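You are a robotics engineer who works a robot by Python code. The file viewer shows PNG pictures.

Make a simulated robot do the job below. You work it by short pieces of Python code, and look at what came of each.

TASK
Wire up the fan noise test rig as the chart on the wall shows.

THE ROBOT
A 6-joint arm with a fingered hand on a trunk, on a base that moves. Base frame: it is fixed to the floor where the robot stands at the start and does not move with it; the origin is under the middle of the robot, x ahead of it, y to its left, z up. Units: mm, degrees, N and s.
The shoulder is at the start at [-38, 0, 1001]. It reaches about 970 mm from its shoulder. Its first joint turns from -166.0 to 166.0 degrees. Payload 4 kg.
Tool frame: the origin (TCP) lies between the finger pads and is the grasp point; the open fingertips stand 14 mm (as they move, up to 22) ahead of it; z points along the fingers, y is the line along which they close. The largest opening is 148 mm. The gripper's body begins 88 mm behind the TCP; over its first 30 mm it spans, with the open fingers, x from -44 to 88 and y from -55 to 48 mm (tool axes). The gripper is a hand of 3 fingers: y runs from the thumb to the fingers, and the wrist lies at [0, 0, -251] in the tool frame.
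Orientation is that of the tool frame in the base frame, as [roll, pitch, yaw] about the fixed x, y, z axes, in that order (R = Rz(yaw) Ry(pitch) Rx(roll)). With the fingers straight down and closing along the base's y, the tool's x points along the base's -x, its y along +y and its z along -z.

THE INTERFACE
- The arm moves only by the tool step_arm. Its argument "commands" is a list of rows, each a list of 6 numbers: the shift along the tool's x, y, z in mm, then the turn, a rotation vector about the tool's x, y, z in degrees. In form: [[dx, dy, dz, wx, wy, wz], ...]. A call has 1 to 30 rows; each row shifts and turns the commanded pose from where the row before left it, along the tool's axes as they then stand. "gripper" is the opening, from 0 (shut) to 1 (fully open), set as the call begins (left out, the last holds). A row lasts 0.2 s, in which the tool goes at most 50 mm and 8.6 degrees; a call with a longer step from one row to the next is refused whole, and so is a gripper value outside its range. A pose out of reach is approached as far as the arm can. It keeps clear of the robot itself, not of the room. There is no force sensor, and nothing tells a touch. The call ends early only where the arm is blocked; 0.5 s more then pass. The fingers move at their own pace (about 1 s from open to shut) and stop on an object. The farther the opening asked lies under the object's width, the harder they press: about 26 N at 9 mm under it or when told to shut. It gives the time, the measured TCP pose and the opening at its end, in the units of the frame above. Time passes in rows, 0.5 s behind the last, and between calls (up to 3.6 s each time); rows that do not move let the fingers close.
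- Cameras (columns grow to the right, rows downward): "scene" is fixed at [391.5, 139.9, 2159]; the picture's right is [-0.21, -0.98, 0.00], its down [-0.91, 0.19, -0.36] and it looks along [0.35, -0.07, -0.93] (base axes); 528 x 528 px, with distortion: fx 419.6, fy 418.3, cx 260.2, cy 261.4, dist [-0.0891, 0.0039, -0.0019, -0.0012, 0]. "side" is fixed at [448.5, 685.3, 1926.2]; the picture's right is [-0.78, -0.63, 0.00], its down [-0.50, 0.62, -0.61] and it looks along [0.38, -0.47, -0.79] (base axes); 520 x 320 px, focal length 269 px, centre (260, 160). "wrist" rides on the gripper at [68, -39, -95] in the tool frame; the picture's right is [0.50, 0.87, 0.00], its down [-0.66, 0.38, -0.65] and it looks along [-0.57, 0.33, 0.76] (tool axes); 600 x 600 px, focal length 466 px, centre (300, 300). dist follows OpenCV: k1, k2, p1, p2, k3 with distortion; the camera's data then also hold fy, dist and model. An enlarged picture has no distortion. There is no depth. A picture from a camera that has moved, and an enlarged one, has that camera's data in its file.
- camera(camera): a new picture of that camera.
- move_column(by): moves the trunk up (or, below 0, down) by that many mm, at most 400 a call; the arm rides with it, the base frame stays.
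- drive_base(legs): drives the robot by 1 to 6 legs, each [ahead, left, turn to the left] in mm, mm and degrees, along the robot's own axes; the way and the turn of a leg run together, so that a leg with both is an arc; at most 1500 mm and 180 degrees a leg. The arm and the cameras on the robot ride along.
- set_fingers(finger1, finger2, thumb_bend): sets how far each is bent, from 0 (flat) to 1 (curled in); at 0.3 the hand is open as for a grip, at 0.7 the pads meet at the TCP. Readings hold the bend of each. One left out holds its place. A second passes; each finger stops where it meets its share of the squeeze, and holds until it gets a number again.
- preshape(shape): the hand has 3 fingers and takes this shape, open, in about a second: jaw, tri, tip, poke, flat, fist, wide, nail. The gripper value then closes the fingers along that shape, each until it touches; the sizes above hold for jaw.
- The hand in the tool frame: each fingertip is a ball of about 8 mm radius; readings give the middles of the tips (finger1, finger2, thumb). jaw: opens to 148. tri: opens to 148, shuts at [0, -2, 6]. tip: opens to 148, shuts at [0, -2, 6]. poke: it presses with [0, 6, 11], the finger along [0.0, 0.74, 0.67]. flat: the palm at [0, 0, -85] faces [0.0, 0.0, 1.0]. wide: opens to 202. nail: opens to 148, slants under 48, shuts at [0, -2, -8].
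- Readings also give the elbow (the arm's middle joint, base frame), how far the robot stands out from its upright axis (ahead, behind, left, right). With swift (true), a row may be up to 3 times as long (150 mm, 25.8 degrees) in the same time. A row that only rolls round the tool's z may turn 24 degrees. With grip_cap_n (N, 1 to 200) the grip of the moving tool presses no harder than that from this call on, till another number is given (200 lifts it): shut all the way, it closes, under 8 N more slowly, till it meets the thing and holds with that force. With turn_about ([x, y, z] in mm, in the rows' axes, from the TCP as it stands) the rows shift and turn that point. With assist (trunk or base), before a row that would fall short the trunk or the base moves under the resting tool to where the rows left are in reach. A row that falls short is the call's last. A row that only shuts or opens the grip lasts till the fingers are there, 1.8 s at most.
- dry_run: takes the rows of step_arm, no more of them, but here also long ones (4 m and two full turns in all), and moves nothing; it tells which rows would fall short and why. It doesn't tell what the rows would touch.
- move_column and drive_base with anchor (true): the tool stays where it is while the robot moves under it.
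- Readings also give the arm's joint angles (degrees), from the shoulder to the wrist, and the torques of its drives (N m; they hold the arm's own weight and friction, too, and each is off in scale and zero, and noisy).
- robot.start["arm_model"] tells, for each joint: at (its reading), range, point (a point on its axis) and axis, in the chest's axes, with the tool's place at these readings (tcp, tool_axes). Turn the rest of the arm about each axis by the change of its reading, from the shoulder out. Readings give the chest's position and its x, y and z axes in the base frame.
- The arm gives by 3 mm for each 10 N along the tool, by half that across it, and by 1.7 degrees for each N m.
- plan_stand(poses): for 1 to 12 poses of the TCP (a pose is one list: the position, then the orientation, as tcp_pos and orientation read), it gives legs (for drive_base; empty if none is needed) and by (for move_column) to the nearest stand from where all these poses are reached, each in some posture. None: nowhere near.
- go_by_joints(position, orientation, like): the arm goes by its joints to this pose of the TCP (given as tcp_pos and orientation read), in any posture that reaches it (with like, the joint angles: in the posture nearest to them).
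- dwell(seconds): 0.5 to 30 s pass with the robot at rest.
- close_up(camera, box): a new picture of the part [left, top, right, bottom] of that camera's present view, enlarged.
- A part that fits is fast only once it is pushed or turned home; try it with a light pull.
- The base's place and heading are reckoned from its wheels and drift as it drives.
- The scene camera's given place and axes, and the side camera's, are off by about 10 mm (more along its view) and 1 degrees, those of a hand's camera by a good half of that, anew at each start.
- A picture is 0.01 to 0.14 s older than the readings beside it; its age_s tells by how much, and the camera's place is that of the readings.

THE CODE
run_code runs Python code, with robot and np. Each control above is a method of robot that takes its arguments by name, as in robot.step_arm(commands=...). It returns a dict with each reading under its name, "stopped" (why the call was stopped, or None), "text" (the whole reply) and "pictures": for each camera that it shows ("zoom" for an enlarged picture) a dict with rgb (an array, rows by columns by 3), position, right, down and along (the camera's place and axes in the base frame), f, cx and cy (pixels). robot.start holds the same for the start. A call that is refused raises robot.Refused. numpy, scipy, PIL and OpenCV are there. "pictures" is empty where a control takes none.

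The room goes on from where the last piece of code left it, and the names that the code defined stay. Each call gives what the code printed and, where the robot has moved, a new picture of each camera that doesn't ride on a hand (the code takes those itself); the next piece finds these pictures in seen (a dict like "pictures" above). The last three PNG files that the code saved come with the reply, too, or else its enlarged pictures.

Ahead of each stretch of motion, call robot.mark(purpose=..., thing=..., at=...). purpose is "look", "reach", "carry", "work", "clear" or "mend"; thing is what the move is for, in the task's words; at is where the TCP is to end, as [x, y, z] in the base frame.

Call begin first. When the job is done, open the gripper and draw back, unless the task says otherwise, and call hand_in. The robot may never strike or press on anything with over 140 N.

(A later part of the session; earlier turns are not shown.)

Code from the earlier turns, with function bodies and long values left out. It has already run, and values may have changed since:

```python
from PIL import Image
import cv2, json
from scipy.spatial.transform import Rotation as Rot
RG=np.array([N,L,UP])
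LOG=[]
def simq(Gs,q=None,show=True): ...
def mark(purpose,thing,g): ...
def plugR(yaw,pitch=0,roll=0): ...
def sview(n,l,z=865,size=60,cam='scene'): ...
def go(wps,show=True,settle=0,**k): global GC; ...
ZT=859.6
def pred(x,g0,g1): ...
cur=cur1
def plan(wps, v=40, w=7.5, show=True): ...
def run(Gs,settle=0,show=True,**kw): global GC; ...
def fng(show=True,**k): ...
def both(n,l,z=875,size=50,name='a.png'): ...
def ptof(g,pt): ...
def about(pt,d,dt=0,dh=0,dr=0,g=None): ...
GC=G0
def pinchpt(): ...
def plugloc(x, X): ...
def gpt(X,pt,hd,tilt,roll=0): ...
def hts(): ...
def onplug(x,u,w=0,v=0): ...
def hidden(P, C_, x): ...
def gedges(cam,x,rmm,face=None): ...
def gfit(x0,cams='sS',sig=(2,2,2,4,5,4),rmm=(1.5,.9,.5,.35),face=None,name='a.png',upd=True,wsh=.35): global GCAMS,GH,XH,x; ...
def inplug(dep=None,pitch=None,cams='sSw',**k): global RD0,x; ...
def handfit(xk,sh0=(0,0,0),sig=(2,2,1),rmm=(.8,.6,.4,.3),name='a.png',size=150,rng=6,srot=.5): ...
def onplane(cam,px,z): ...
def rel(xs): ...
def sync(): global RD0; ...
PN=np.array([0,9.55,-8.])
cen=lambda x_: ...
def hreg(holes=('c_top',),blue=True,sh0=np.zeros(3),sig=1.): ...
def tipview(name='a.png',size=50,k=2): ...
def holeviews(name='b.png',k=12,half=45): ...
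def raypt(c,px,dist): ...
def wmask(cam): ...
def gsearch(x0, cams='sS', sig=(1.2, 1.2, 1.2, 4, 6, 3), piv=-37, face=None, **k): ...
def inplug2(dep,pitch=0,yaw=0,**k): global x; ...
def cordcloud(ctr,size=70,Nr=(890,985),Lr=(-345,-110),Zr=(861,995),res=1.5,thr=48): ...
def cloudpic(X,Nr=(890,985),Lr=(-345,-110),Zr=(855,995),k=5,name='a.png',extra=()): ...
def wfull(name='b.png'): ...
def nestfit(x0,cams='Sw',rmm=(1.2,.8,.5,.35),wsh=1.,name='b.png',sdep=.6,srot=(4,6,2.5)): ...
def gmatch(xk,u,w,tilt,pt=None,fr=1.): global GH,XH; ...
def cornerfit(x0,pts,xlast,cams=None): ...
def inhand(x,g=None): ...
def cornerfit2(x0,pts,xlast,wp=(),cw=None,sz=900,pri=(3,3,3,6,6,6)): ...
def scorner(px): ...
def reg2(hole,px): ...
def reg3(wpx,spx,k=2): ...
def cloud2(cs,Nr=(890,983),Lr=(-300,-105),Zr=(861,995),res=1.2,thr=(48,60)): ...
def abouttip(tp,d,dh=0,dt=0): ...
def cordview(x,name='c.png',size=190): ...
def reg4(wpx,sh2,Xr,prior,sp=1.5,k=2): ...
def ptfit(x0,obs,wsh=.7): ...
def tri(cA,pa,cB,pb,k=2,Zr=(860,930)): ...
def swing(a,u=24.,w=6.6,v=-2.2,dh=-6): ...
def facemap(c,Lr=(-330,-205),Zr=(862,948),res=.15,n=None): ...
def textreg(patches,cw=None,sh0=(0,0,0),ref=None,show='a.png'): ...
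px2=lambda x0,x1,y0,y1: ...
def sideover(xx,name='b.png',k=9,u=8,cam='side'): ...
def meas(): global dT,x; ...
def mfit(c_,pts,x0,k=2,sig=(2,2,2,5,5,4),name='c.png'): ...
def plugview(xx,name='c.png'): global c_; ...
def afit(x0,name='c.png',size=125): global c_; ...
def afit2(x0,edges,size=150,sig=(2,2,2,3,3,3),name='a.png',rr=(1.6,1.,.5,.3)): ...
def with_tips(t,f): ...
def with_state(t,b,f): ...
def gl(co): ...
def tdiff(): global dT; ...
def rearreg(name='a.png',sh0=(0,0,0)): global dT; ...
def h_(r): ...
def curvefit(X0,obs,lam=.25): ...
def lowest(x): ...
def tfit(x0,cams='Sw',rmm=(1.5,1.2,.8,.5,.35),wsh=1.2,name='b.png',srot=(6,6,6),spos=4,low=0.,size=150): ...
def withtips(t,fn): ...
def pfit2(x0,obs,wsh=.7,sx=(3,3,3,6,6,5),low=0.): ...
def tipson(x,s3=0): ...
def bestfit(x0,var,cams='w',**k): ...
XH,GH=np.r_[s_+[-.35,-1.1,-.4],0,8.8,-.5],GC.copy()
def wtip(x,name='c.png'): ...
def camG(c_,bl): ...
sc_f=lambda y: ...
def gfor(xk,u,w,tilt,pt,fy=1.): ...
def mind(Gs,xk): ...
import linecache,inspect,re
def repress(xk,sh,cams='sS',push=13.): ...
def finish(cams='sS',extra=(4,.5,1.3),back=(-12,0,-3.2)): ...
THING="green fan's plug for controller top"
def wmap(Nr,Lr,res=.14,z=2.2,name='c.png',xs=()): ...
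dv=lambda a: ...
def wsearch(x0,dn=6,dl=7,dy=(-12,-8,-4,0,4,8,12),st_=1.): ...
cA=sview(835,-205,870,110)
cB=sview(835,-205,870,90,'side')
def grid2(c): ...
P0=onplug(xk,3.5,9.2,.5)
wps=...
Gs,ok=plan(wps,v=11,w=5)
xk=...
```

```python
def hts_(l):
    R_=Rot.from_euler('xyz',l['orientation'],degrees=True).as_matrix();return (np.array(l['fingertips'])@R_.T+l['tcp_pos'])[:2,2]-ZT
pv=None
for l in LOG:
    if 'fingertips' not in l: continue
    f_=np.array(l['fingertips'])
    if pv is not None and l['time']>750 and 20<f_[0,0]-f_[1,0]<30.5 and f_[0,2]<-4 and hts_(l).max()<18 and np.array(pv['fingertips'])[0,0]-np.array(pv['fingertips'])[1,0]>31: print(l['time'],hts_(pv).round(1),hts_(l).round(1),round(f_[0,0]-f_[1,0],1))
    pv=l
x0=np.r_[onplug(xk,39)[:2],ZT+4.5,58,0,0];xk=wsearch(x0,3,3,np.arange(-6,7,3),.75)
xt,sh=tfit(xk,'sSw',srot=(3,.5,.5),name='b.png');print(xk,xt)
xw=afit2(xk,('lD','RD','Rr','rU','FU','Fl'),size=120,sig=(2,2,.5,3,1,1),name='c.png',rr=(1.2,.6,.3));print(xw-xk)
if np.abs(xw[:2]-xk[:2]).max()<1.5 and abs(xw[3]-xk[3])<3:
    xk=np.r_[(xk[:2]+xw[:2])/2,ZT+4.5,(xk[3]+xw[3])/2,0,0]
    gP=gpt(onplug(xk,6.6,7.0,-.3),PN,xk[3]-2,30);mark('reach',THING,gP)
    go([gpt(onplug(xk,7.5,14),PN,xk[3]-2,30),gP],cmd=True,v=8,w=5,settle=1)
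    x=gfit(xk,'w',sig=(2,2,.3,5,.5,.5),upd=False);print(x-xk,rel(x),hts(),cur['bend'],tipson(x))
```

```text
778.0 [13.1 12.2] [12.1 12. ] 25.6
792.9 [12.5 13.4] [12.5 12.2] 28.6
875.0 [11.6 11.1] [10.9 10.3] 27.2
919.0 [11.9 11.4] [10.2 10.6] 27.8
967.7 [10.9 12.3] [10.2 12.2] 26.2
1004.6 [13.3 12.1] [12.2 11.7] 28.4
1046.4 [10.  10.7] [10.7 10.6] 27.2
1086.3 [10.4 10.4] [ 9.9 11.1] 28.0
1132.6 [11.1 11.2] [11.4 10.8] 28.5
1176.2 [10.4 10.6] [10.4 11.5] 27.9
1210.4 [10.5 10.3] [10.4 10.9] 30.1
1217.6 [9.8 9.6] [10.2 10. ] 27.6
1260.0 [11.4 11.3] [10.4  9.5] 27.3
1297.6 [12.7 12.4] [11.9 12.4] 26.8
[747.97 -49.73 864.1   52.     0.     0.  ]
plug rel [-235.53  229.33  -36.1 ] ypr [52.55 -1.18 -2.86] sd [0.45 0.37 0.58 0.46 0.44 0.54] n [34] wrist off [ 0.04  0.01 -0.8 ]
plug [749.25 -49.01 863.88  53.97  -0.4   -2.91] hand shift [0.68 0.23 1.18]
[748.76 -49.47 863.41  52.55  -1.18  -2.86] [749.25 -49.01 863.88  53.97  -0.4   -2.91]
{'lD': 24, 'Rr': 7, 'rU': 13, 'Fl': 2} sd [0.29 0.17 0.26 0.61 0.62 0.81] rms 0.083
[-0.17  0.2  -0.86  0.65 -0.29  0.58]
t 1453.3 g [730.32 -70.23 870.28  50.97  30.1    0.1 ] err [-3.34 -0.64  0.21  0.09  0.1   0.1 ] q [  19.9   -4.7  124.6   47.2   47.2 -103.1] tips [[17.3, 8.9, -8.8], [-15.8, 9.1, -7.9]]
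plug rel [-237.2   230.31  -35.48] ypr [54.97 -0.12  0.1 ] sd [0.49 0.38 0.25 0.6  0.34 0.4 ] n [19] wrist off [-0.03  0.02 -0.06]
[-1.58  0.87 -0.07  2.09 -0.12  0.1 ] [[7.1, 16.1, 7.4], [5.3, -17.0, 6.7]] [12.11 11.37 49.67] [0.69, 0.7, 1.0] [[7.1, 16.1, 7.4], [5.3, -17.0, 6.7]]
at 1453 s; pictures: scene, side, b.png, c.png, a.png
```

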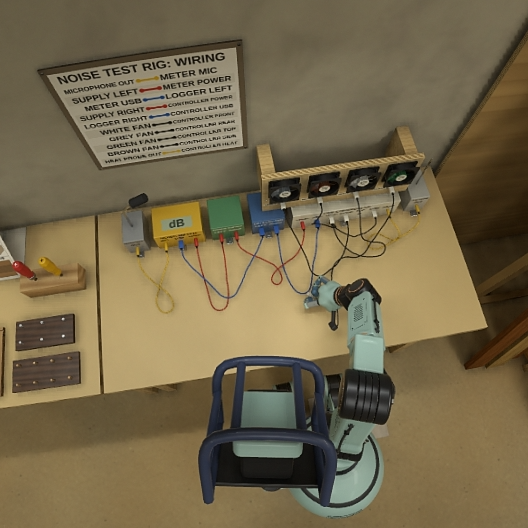

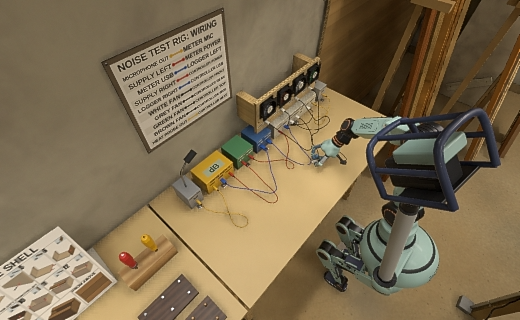

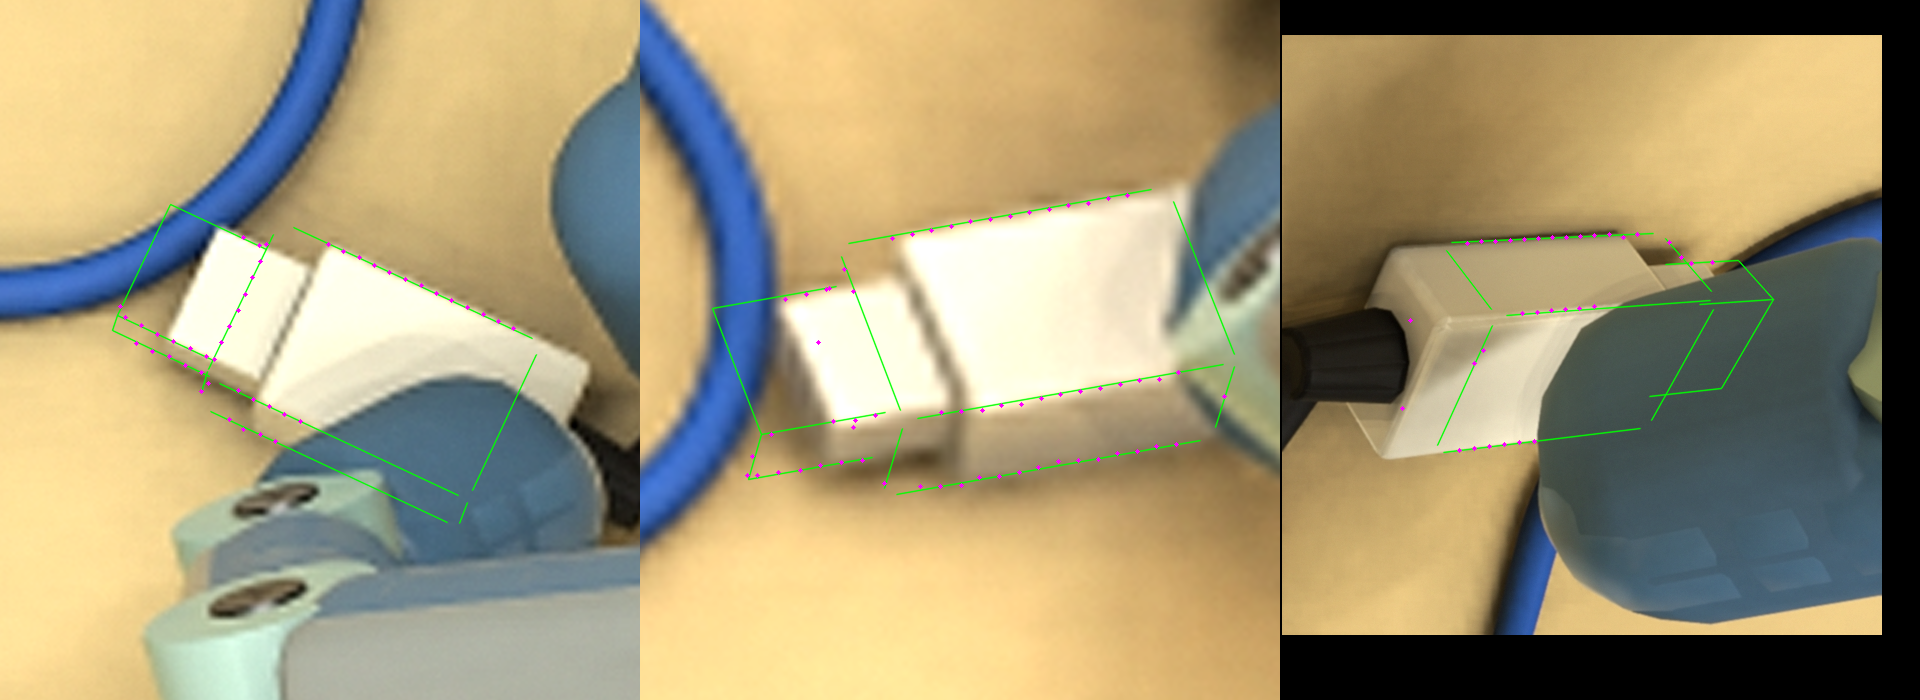

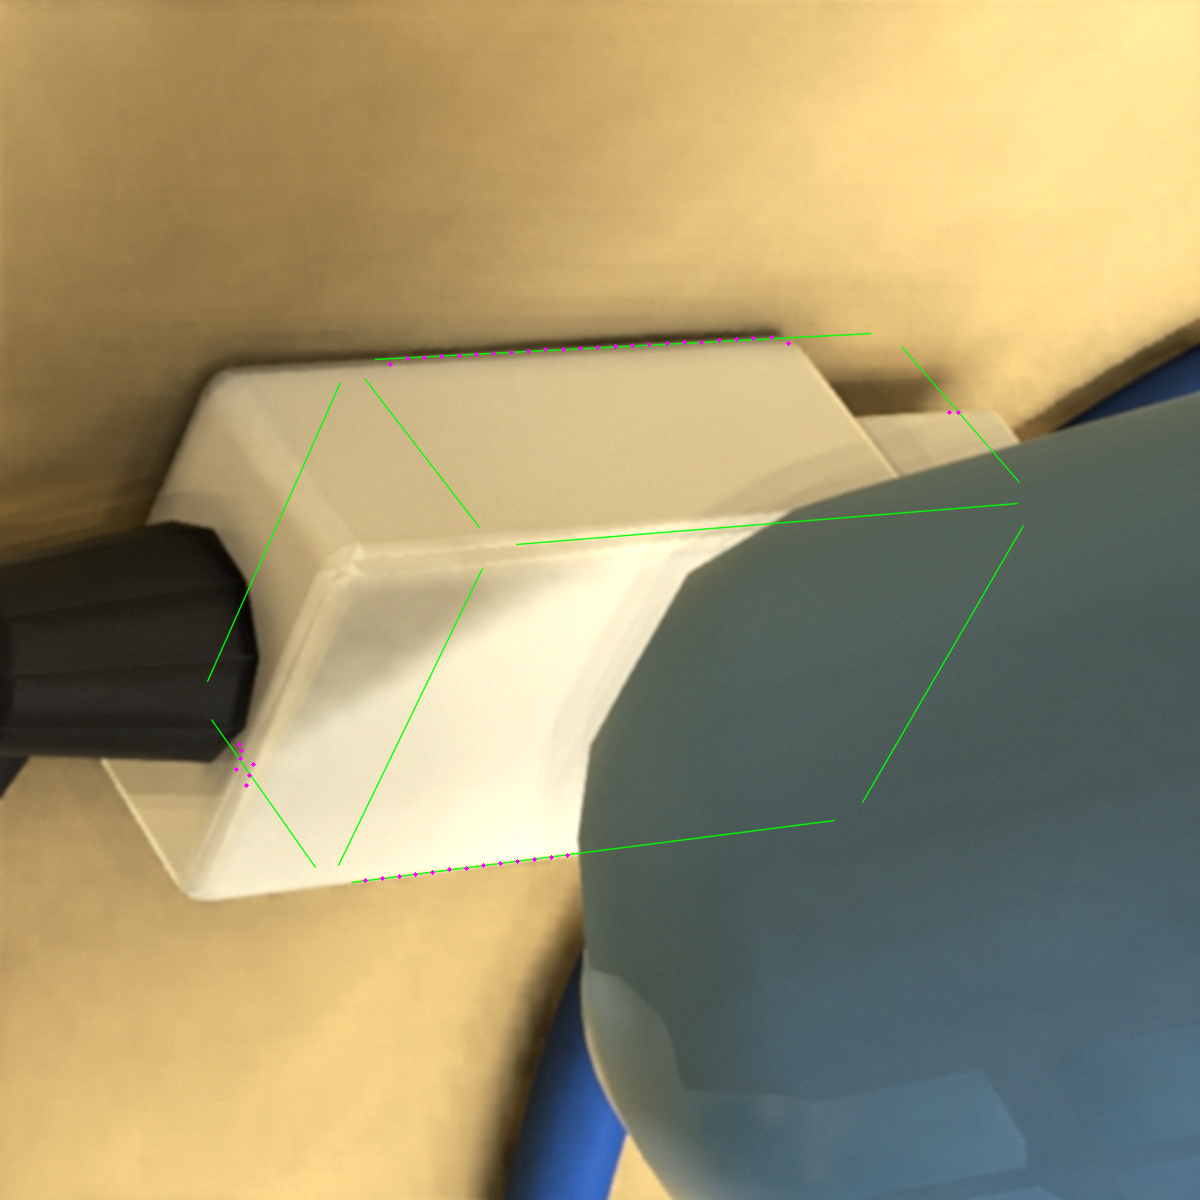

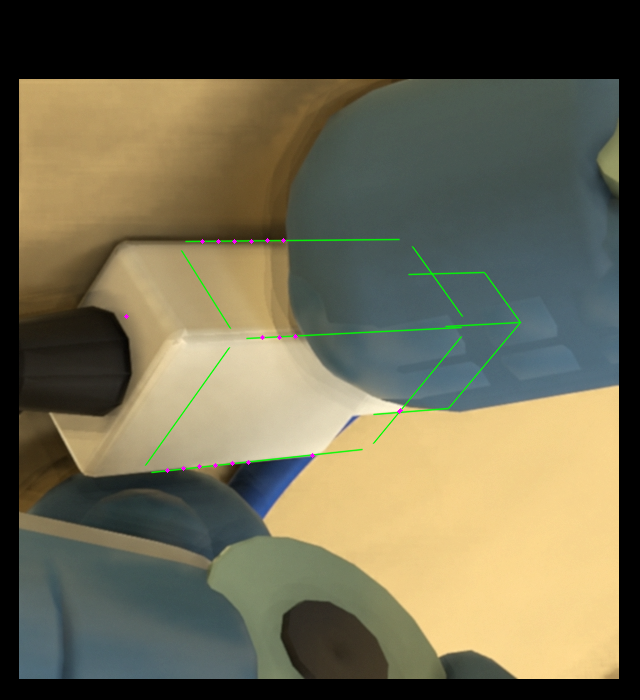

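```python
x0=np.r_[onplug(x,30-4.2)[:2],ZT+4.5,54,0,0]
x=gfit(x0,'w',sig=(1.5,1.5,.3,3,.5,.5),upd=False,name='c.png');print(x-x0,tipson(x))
xk=np.r_[x[:2],ZT+4.5,x[3],0,0];tp=np.mean(tipson(x),0)
if np.abs(x[:2]-x0[:2]).max()<2:
    Rb=RG@plugR(xk[3],0,0);G0=GC.copy();d=Rb@[6.3-tp[0],-.3-tp[1],0]
    run(np.array([G0+np.r_[d*.5+[0,0,.3],0,0,0],G0+np.r_[d+[0,0,-.3],0,0,0]]),settle=1)
    x=gfit(xk,'w',sig=(1.5,1.5,.3,3,.5,.5),upd=False,name='c.png');print(x-xk,tipson(x),hts())
    tp=np.mean(tipson(x),0)
    if 5<tp[0]<7.8 and abs(tp[1])<1.3:
        xk=np.r_[x[:2],ZT+4.5,x[3],0,0];Rb=RG@plugR(xk[3],0,0)
        fng(a=1,b=1);f_=np.array(cur['fingertips'])
        x0=xk.copy();x0[:3]+=Rb@[-3,-.6,.6]
        x=gfit(x0,'w',sig=(1.5,1.5,.5,3,3,3),rmm=(2,1.5,1.2,.9,.5,.35),wsh=.3);print(x,rel(x),plugloc(xk,x[:3]))
        if 25<f_[0,0]-f_[1,0]<29.3 and plugloc(xk,x[:3])[0]<-1.5:
            pp=pinchpt();mark('carry',THING,gpt(np.array([962,-279,902.]),pp,0,30))
            go([about(pp,np.array([0,0,6.])),about(pp,np.array([0,-8,34.]),dh=-4)],cmd=True,v=10,w=4)
            x=gfit(pred(XH,GH,GC)+[0,0,-.8,0,-2,-2],'w',sig=(1.5,1.5,1.5,3,4,3),rmm=(2,1.5,1.2,.9,.5,.35),wsh=.01,name='b.png');print(x,rel(x))
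```

```text
plug rel [-239.84  226.56  -35.49] ypr [54.96 -0.1   0.28] sd [0.42 0.36 0.25 0.33 0.21 0.33] n [44] wrist off [-0.   -0.02 -0.08]
[-0.23 -0.31 -0.09  0.96 -0.1   0.28] [[11.6, 16.1, 7.3], [9.9, -17.0, 6.8]]
t 1454.2 g [728.81 -73.71 870.68  50.97  30.1    0.1 ] err [-2.18 -0.57  0.91  0.09  0.1   0.1 ] q [  20.6   -4.8  124.9   47.4   47.5 -103.8] tips [[17.3, 8.9, -8.8], [-15.8, 9.1, -7.9]]
plug rel [-239.64  226.28  -35.46] ypr [54.95 -0.24  0.04] sd [0.43 0.36 0.24 0.3  0.2  0.33] n [36] wrist off [ 0.01 -0.01  0.02]
[ 0.2  -0.28 -0.05 -0.01 -0.24  0.04] [[7.3, 16.5, 7.0], [5.6, -16.5, 6.3]] [12.51 11.77 50.07]
t 1455.2 bend [0.72, 0.72, 1.0] [[14.1, 7.1, -8.8], [-13.7, 6.1, -10.0], [-0.7, 26.5, -42.7]] w 26.5
plug rel [-241.44  223.69  -33.85] ypr [55.12  3.04  1.11] sd [0.7  0.34 0.45 0.7  0.59 0.79] n [30] wrist off [-0.02  0.01  0.06]
[742.85 -55.11 865.66  55.12   3.04   1.11] [[9.0, 13.6, 5.5], [5.5, -14.0, 6.7]] [-3.16 -0.01  1.56]
t 1456.7 g [730.34 -83.14 905.28  46.87  30.    -0.  ] err [-0.72 -1.92  1.5  -0.01 -0.   -0.  ] q [ 22.   -8.6 123.   44.4  50.3 -96.3] tips [[14.1, 7.1, -8.8], [-13.7, 6.1, -10.0]]
plug rel [-237.68  214.01   -2.18] ypr [47.96 -0.77 -0.51] sd [0.47 0.13 0.25 0.42 0.31 0.67] n [27] wrist off [ 0. -0. -0.]
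[746.62 -64.79 897.33  47.96  -0.77  -0.51] [[6.8, 14.6, 6.8], [4.8, -13.2, 7.0]]
at 1457 s; pictures: scene, side, c.png, a.png, b.png
```

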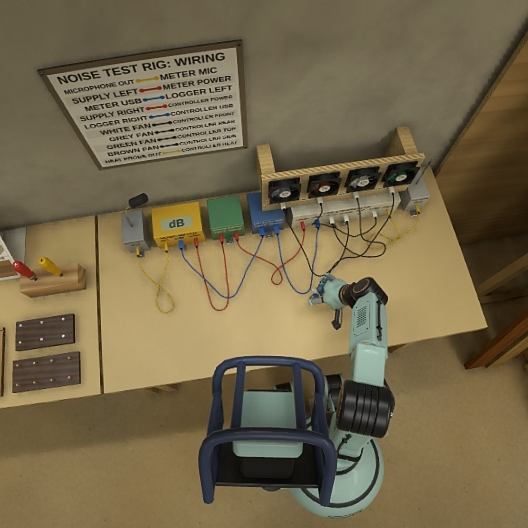

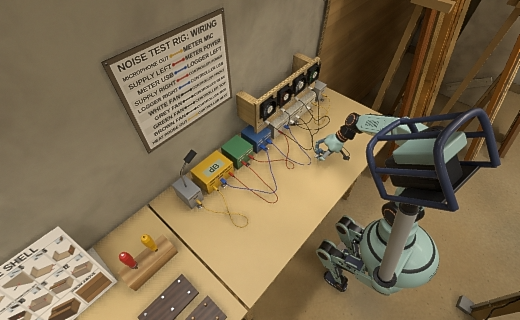

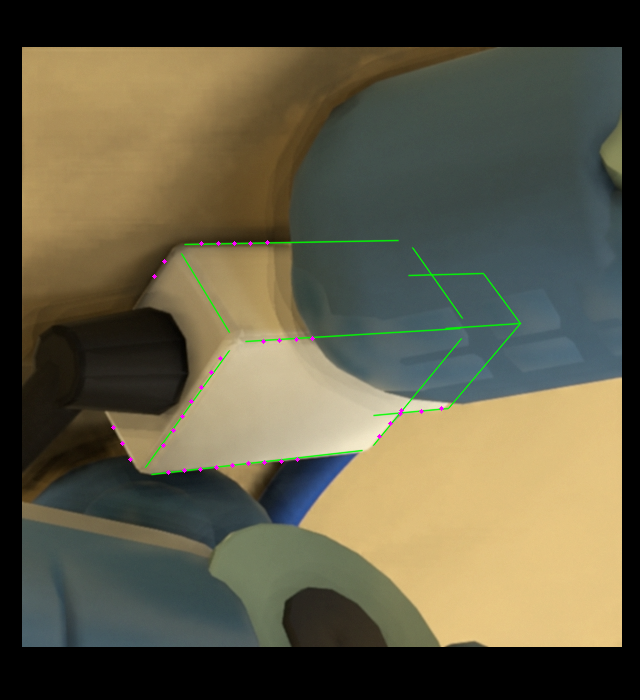

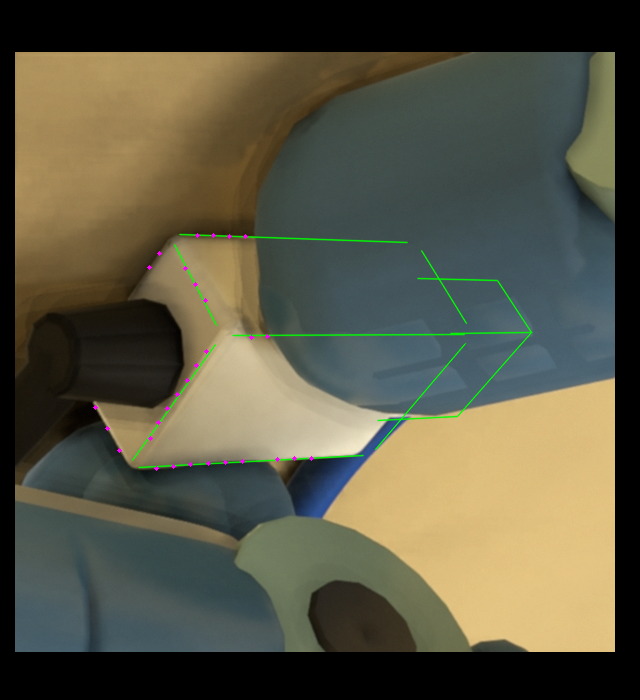

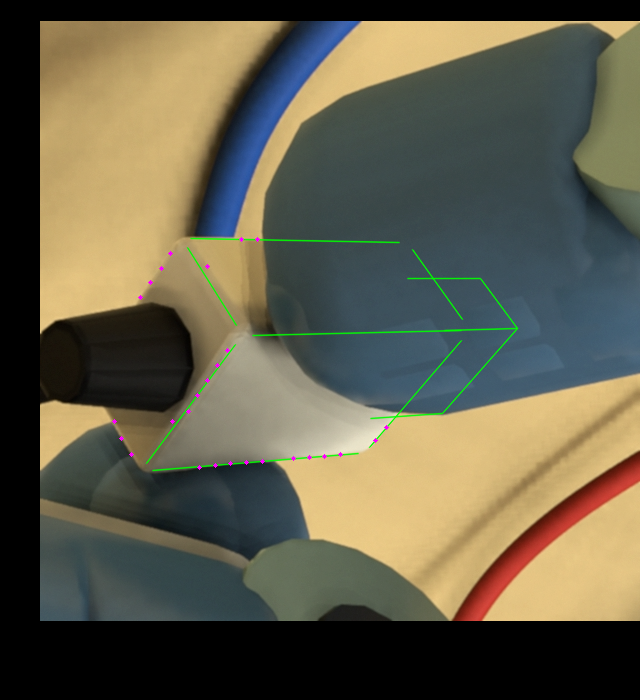

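```python
K2L=tri(cA,[(636,5),(650,150),(655,260),(680,325),(760,352),(850,360),(890,410),(860,478),(760,497),(650,485),(560,450),(470,370)],cB,[(410,-35),(437,0),(500,100),(545,145),(600,125),(655,100),(697,140),(670,200),(580,243),(480,255),(380,232),(300,185)],Zr=(870,985));print(K2L[:,:5].tolist())
pp=pinchpt()
def gboot(B,hd): return gpt(np.array(B,float)+15*dv(hd)+[0,0,7],pp,hd,30)
wps=[gboot((742,-122,928),34),gboot((755,-150,944),14),gboot((757,-185,944),-10),gboot((772,-228,938),-38),gboot((795,-280,932),-60),gboot((812,-325,932),-66)]
Gs,ok=plan(wps,v=14,w=5);simq(Gs)
if ok:
    run(Gs,settle=1)
    x=gfit(pred(XH,GH,GC),'w',sig=(1.5,1.5,1.5,3,4,3),rmm=(2,1.5,1.2,.9,.5,.35),wsh=.01,name='a.png');print(x,rel(x))
    both(850,-260,890,110,'b.png');wfull('c.png')
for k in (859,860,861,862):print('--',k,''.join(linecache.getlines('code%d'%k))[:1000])
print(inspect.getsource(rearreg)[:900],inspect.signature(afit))
```

```text
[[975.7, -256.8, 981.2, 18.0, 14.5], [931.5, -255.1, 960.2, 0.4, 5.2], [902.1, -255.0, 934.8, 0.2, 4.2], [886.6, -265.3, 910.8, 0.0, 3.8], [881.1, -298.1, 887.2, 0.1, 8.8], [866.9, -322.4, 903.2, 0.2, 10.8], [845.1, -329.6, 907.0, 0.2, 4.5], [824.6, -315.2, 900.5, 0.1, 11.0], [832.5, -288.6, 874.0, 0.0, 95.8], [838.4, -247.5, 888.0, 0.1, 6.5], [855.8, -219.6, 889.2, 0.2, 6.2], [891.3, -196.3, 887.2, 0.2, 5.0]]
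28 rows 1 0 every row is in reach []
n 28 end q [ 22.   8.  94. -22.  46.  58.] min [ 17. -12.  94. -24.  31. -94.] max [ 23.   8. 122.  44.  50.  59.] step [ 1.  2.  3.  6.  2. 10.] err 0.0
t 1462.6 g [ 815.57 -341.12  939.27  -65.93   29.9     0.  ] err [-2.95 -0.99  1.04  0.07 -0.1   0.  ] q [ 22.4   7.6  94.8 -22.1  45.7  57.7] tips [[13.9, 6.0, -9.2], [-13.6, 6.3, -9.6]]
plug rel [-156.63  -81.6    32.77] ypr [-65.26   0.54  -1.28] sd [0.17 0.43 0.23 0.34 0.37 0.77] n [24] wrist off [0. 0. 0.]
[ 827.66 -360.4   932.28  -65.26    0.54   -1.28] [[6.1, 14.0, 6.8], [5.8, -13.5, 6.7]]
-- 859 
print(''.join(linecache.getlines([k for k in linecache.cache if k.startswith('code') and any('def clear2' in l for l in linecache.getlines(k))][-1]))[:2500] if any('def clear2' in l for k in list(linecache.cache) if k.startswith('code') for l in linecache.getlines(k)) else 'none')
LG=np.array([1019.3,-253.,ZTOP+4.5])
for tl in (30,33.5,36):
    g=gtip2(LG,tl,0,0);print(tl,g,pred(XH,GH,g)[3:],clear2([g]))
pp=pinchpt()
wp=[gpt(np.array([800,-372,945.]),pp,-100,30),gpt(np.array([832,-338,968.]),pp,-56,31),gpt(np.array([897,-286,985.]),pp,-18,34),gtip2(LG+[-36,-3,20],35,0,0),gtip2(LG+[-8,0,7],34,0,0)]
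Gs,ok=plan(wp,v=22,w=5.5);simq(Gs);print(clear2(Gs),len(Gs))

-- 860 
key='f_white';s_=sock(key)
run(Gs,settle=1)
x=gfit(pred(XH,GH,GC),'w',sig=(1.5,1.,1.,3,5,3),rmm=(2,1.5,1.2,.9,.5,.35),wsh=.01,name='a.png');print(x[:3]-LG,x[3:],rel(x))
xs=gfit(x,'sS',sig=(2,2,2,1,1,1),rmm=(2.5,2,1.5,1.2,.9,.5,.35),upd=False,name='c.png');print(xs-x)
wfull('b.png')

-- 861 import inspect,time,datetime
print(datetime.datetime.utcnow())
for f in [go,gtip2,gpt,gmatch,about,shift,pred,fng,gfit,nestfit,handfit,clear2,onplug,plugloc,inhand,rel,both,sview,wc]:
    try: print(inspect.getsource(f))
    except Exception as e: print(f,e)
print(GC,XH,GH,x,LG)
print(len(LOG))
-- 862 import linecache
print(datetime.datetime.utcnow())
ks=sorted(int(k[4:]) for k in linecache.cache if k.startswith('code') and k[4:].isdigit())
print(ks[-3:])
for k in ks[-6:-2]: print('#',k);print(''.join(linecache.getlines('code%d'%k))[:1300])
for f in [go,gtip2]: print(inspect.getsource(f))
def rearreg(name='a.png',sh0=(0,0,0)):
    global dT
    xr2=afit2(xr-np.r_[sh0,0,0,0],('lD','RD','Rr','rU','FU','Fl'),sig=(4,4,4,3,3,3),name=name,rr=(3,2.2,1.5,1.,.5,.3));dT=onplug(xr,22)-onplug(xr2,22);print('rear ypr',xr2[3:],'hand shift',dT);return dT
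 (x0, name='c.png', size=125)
at 1463 s; pictures: scene, side, a.png, b.png, c.png
```

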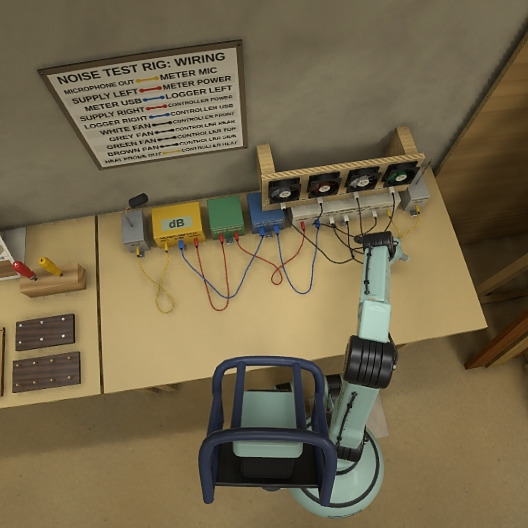

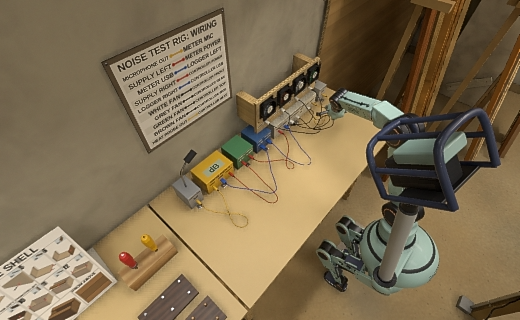

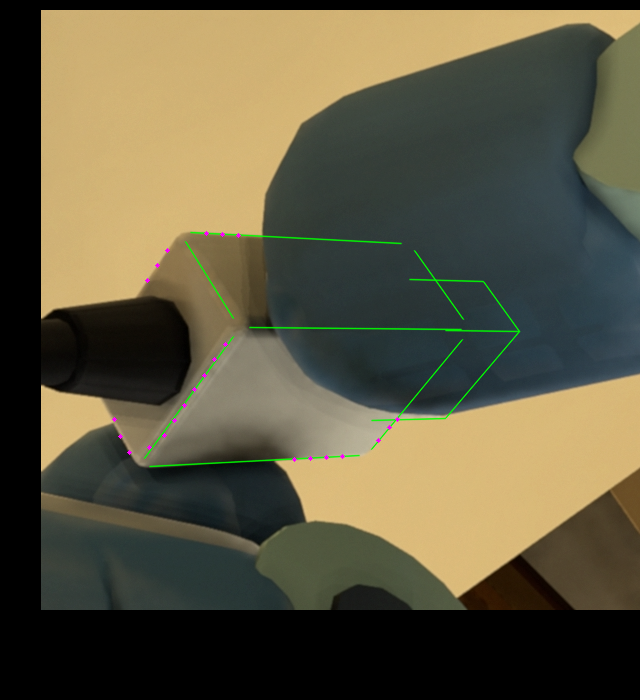

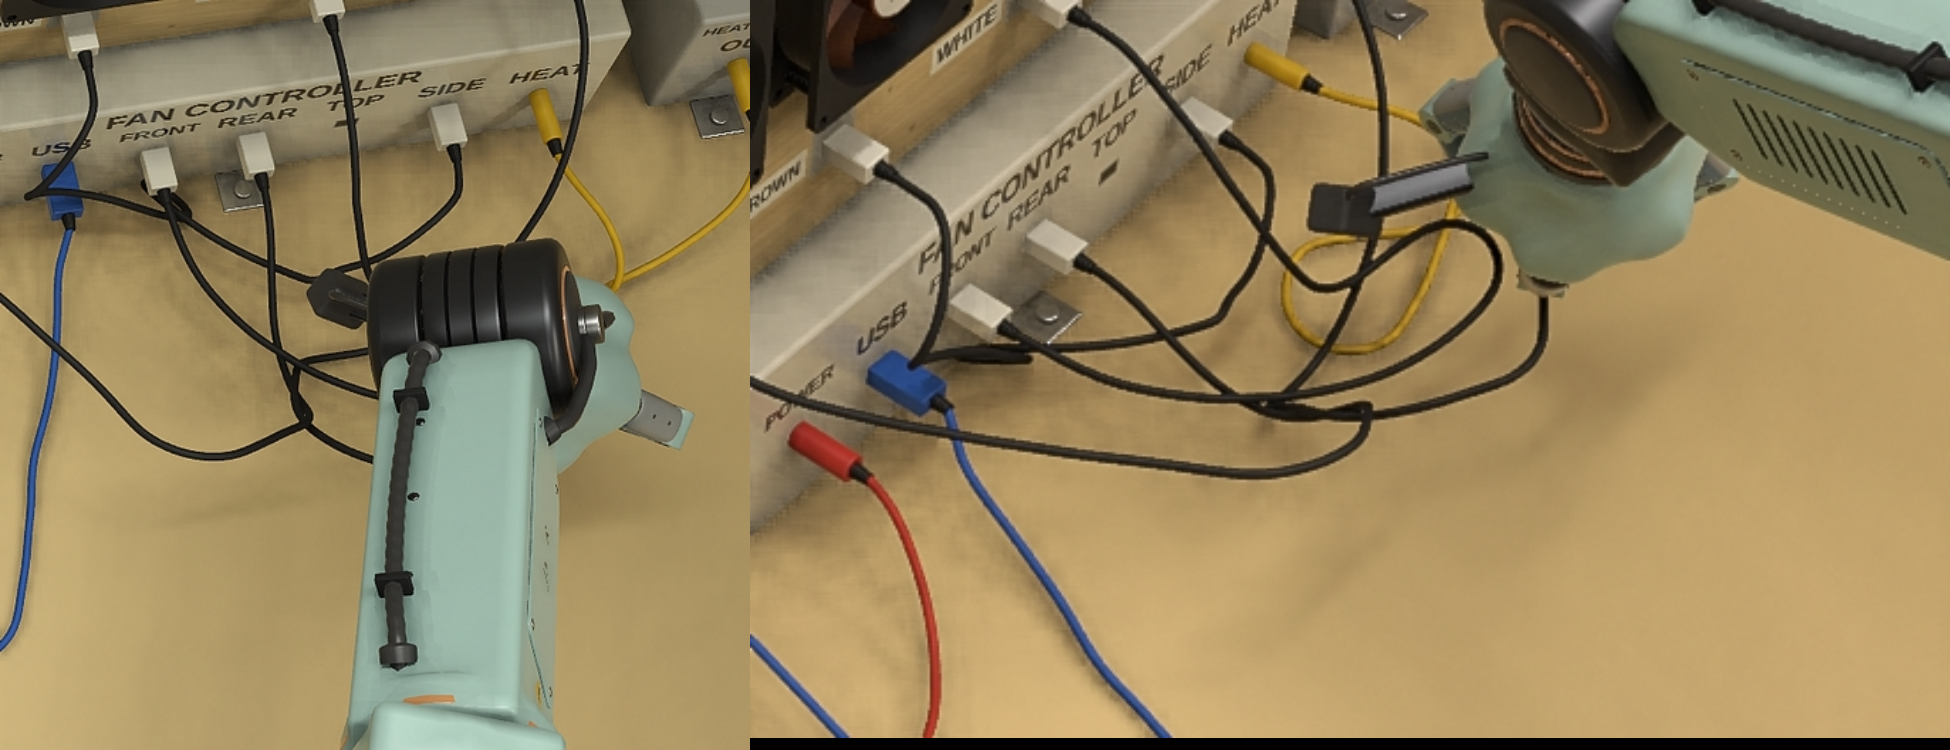

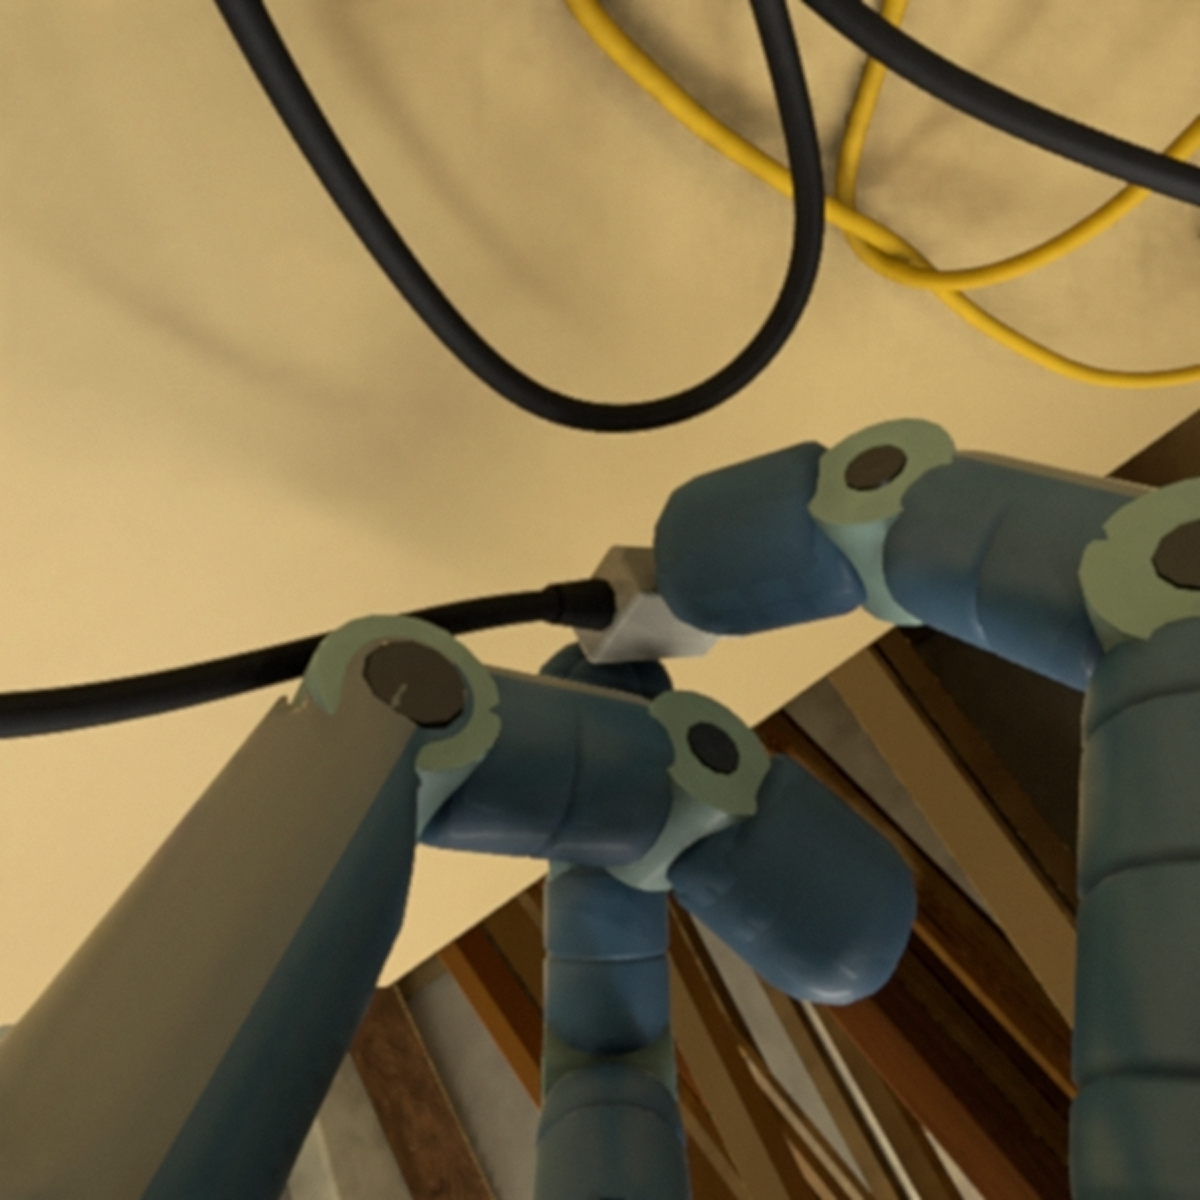

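```python
pp=pinchpt();Gs,ok=plan([gboot((814,-365,931),-72),gboot((818,-402,930),-76)],v=9,w=4)
if ok:
    run(Gs,settle=1)
    x=gfit(pred(XH,GH,GC),'w',sig=(1.5,1.5,1.5,3,4,3),rmm=(2,1.5,1.2,.9,.5,.35),wsh=.01,name='a.png');print(x,rel(x))
    cA=sview(870,-250,890,110);cB=sview(870,-270,890,90,'side');Image.fromarray(grid2(cA)).save('b.png');Image.fromarray(grid2(cB)).save('c.png')
ks=[k for k in range(660,860) if 'rearreg(' in ''.join(linecache.getlines('code%d'%k)) or 'handfit(xr' in ''.join(linecache.getlines('code%d'%k))];print(ks)
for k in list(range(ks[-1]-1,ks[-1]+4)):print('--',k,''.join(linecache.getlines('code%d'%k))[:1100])
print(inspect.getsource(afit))
```

```text
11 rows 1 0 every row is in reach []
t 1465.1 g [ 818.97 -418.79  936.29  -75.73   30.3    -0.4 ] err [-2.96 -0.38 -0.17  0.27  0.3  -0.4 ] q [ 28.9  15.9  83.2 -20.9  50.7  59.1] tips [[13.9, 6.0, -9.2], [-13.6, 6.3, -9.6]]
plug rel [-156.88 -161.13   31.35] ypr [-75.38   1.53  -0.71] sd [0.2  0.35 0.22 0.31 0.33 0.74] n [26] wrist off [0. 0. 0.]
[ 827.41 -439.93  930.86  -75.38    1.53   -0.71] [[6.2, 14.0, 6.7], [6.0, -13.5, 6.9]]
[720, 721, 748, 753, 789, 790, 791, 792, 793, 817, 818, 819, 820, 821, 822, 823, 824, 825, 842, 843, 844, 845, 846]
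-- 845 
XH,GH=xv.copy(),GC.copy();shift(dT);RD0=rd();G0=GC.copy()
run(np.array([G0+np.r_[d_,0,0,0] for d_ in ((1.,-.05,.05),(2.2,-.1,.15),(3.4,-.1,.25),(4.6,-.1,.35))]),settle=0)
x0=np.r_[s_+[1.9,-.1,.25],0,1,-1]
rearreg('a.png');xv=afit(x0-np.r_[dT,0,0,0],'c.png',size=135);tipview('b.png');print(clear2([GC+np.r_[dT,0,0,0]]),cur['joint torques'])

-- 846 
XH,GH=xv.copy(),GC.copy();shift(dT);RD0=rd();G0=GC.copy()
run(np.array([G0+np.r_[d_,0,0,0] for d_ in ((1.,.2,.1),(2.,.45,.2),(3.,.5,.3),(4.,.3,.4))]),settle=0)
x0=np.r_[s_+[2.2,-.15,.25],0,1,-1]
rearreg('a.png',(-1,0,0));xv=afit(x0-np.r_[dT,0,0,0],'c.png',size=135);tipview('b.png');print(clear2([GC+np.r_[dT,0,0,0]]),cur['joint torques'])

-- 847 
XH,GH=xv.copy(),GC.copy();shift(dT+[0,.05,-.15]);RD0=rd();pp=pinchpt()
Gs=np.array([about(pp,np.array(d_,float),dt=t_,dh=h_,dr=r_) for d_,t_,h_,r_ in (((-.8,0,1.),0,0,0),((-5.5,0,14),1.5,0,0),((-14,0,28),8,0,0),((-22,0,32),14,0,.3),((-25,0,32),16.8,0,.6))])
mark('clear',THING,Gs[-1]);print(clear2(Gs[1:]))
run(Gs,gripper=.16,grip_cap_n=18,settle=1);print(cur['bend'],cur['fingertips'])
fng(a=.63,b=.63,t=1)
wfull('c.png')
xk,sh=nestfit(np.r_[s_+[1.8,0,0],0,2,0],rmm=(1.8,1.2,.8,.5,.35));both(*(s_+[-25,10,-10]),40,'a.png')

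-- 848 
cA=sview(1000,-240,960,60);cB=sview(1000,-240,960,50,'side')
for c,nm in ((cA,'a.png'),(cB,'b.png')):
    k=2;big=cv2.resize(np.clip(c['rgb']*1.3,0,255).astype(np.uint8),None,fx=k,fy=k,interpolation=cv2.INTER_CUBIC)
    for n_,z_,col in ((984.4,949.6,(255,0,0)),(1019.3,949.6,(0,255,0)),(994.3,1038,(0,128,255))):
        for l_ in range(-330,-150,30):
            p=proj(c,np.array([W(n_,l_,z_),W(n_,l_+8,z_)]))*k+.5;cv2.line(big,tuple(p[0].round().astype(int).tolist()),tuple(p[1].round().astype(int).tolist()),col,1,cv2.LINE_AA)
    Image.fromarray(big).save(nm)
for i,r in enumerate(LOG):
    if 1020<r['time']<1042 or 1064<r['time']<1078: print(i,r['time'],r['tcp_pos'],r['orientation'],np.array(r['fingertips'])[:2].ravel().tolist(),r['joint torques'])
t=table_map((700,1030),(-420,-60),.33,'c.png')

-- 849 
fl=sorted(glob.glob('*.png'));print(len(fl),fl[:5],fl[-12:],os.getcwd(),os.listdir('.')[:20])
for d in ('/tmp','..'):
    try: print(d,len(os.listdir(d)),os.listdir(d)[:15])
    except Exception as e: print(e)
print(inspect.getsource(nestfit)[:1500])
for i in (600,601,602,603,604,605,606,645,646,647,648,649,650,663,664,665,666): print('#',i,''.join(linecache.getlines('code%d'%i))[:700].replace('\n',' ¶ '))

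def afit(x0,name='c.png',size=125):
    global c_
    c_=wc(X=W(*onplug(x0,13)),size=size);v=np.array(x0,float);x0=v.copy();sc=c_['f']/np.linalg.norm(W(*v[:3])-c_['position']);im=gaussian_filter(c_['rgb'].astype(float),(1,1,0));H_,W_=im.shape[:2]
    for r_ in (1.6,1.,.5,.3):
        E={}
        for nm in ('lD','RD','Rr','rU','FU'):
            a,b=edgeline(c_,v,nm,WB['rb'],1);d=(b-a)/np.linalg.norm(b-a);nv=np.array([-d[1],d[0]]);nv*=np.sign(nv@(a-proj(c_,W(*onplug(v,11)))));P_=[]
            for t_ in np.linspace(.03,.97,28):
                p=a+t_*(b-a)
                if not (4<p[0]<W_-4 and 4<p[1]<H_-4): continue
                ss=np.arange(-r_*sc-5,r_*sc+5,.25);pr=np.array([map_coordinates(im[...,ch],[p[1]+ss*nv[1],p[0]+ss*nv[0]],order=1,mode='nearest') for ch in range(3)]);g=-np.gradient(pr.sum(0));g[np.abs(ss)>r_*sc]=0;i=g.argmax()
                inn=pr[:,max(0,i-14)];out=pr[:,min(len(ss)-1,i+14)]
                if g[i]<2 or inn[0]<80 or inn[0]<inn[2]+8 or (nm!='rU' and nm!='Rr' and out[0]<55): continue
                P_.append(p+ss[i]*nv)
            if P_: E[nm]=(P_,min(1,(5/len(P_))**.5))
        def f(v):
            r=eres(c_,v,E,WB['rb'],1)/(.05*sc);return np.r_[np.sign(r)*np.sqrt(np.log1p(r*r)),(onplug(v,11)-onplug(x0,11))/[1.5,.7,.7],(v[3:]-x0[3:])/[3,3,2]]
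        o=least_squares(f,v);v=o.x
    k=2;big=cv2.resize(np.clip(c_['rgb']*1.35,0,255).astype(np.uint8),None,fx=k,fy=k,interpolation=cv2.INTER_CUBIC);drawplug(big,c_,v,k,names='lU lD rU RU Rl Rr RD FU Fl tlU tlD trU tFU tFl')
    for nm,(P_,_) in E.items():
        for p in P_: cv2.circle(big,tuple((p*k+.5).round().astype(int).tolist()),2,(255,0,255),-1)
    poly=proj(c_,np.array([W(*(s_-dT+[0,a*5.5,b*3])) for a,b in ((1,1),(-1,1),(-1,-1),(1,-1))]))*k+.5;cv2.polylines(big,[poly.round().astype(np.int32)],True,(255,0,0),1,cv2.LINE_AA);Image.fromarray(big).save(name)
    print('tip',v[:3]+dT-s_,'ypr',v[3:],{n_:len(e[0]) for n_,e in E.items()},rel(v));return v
at 1465 s; pictures: scene, side, a.png, b.png, c.png
```

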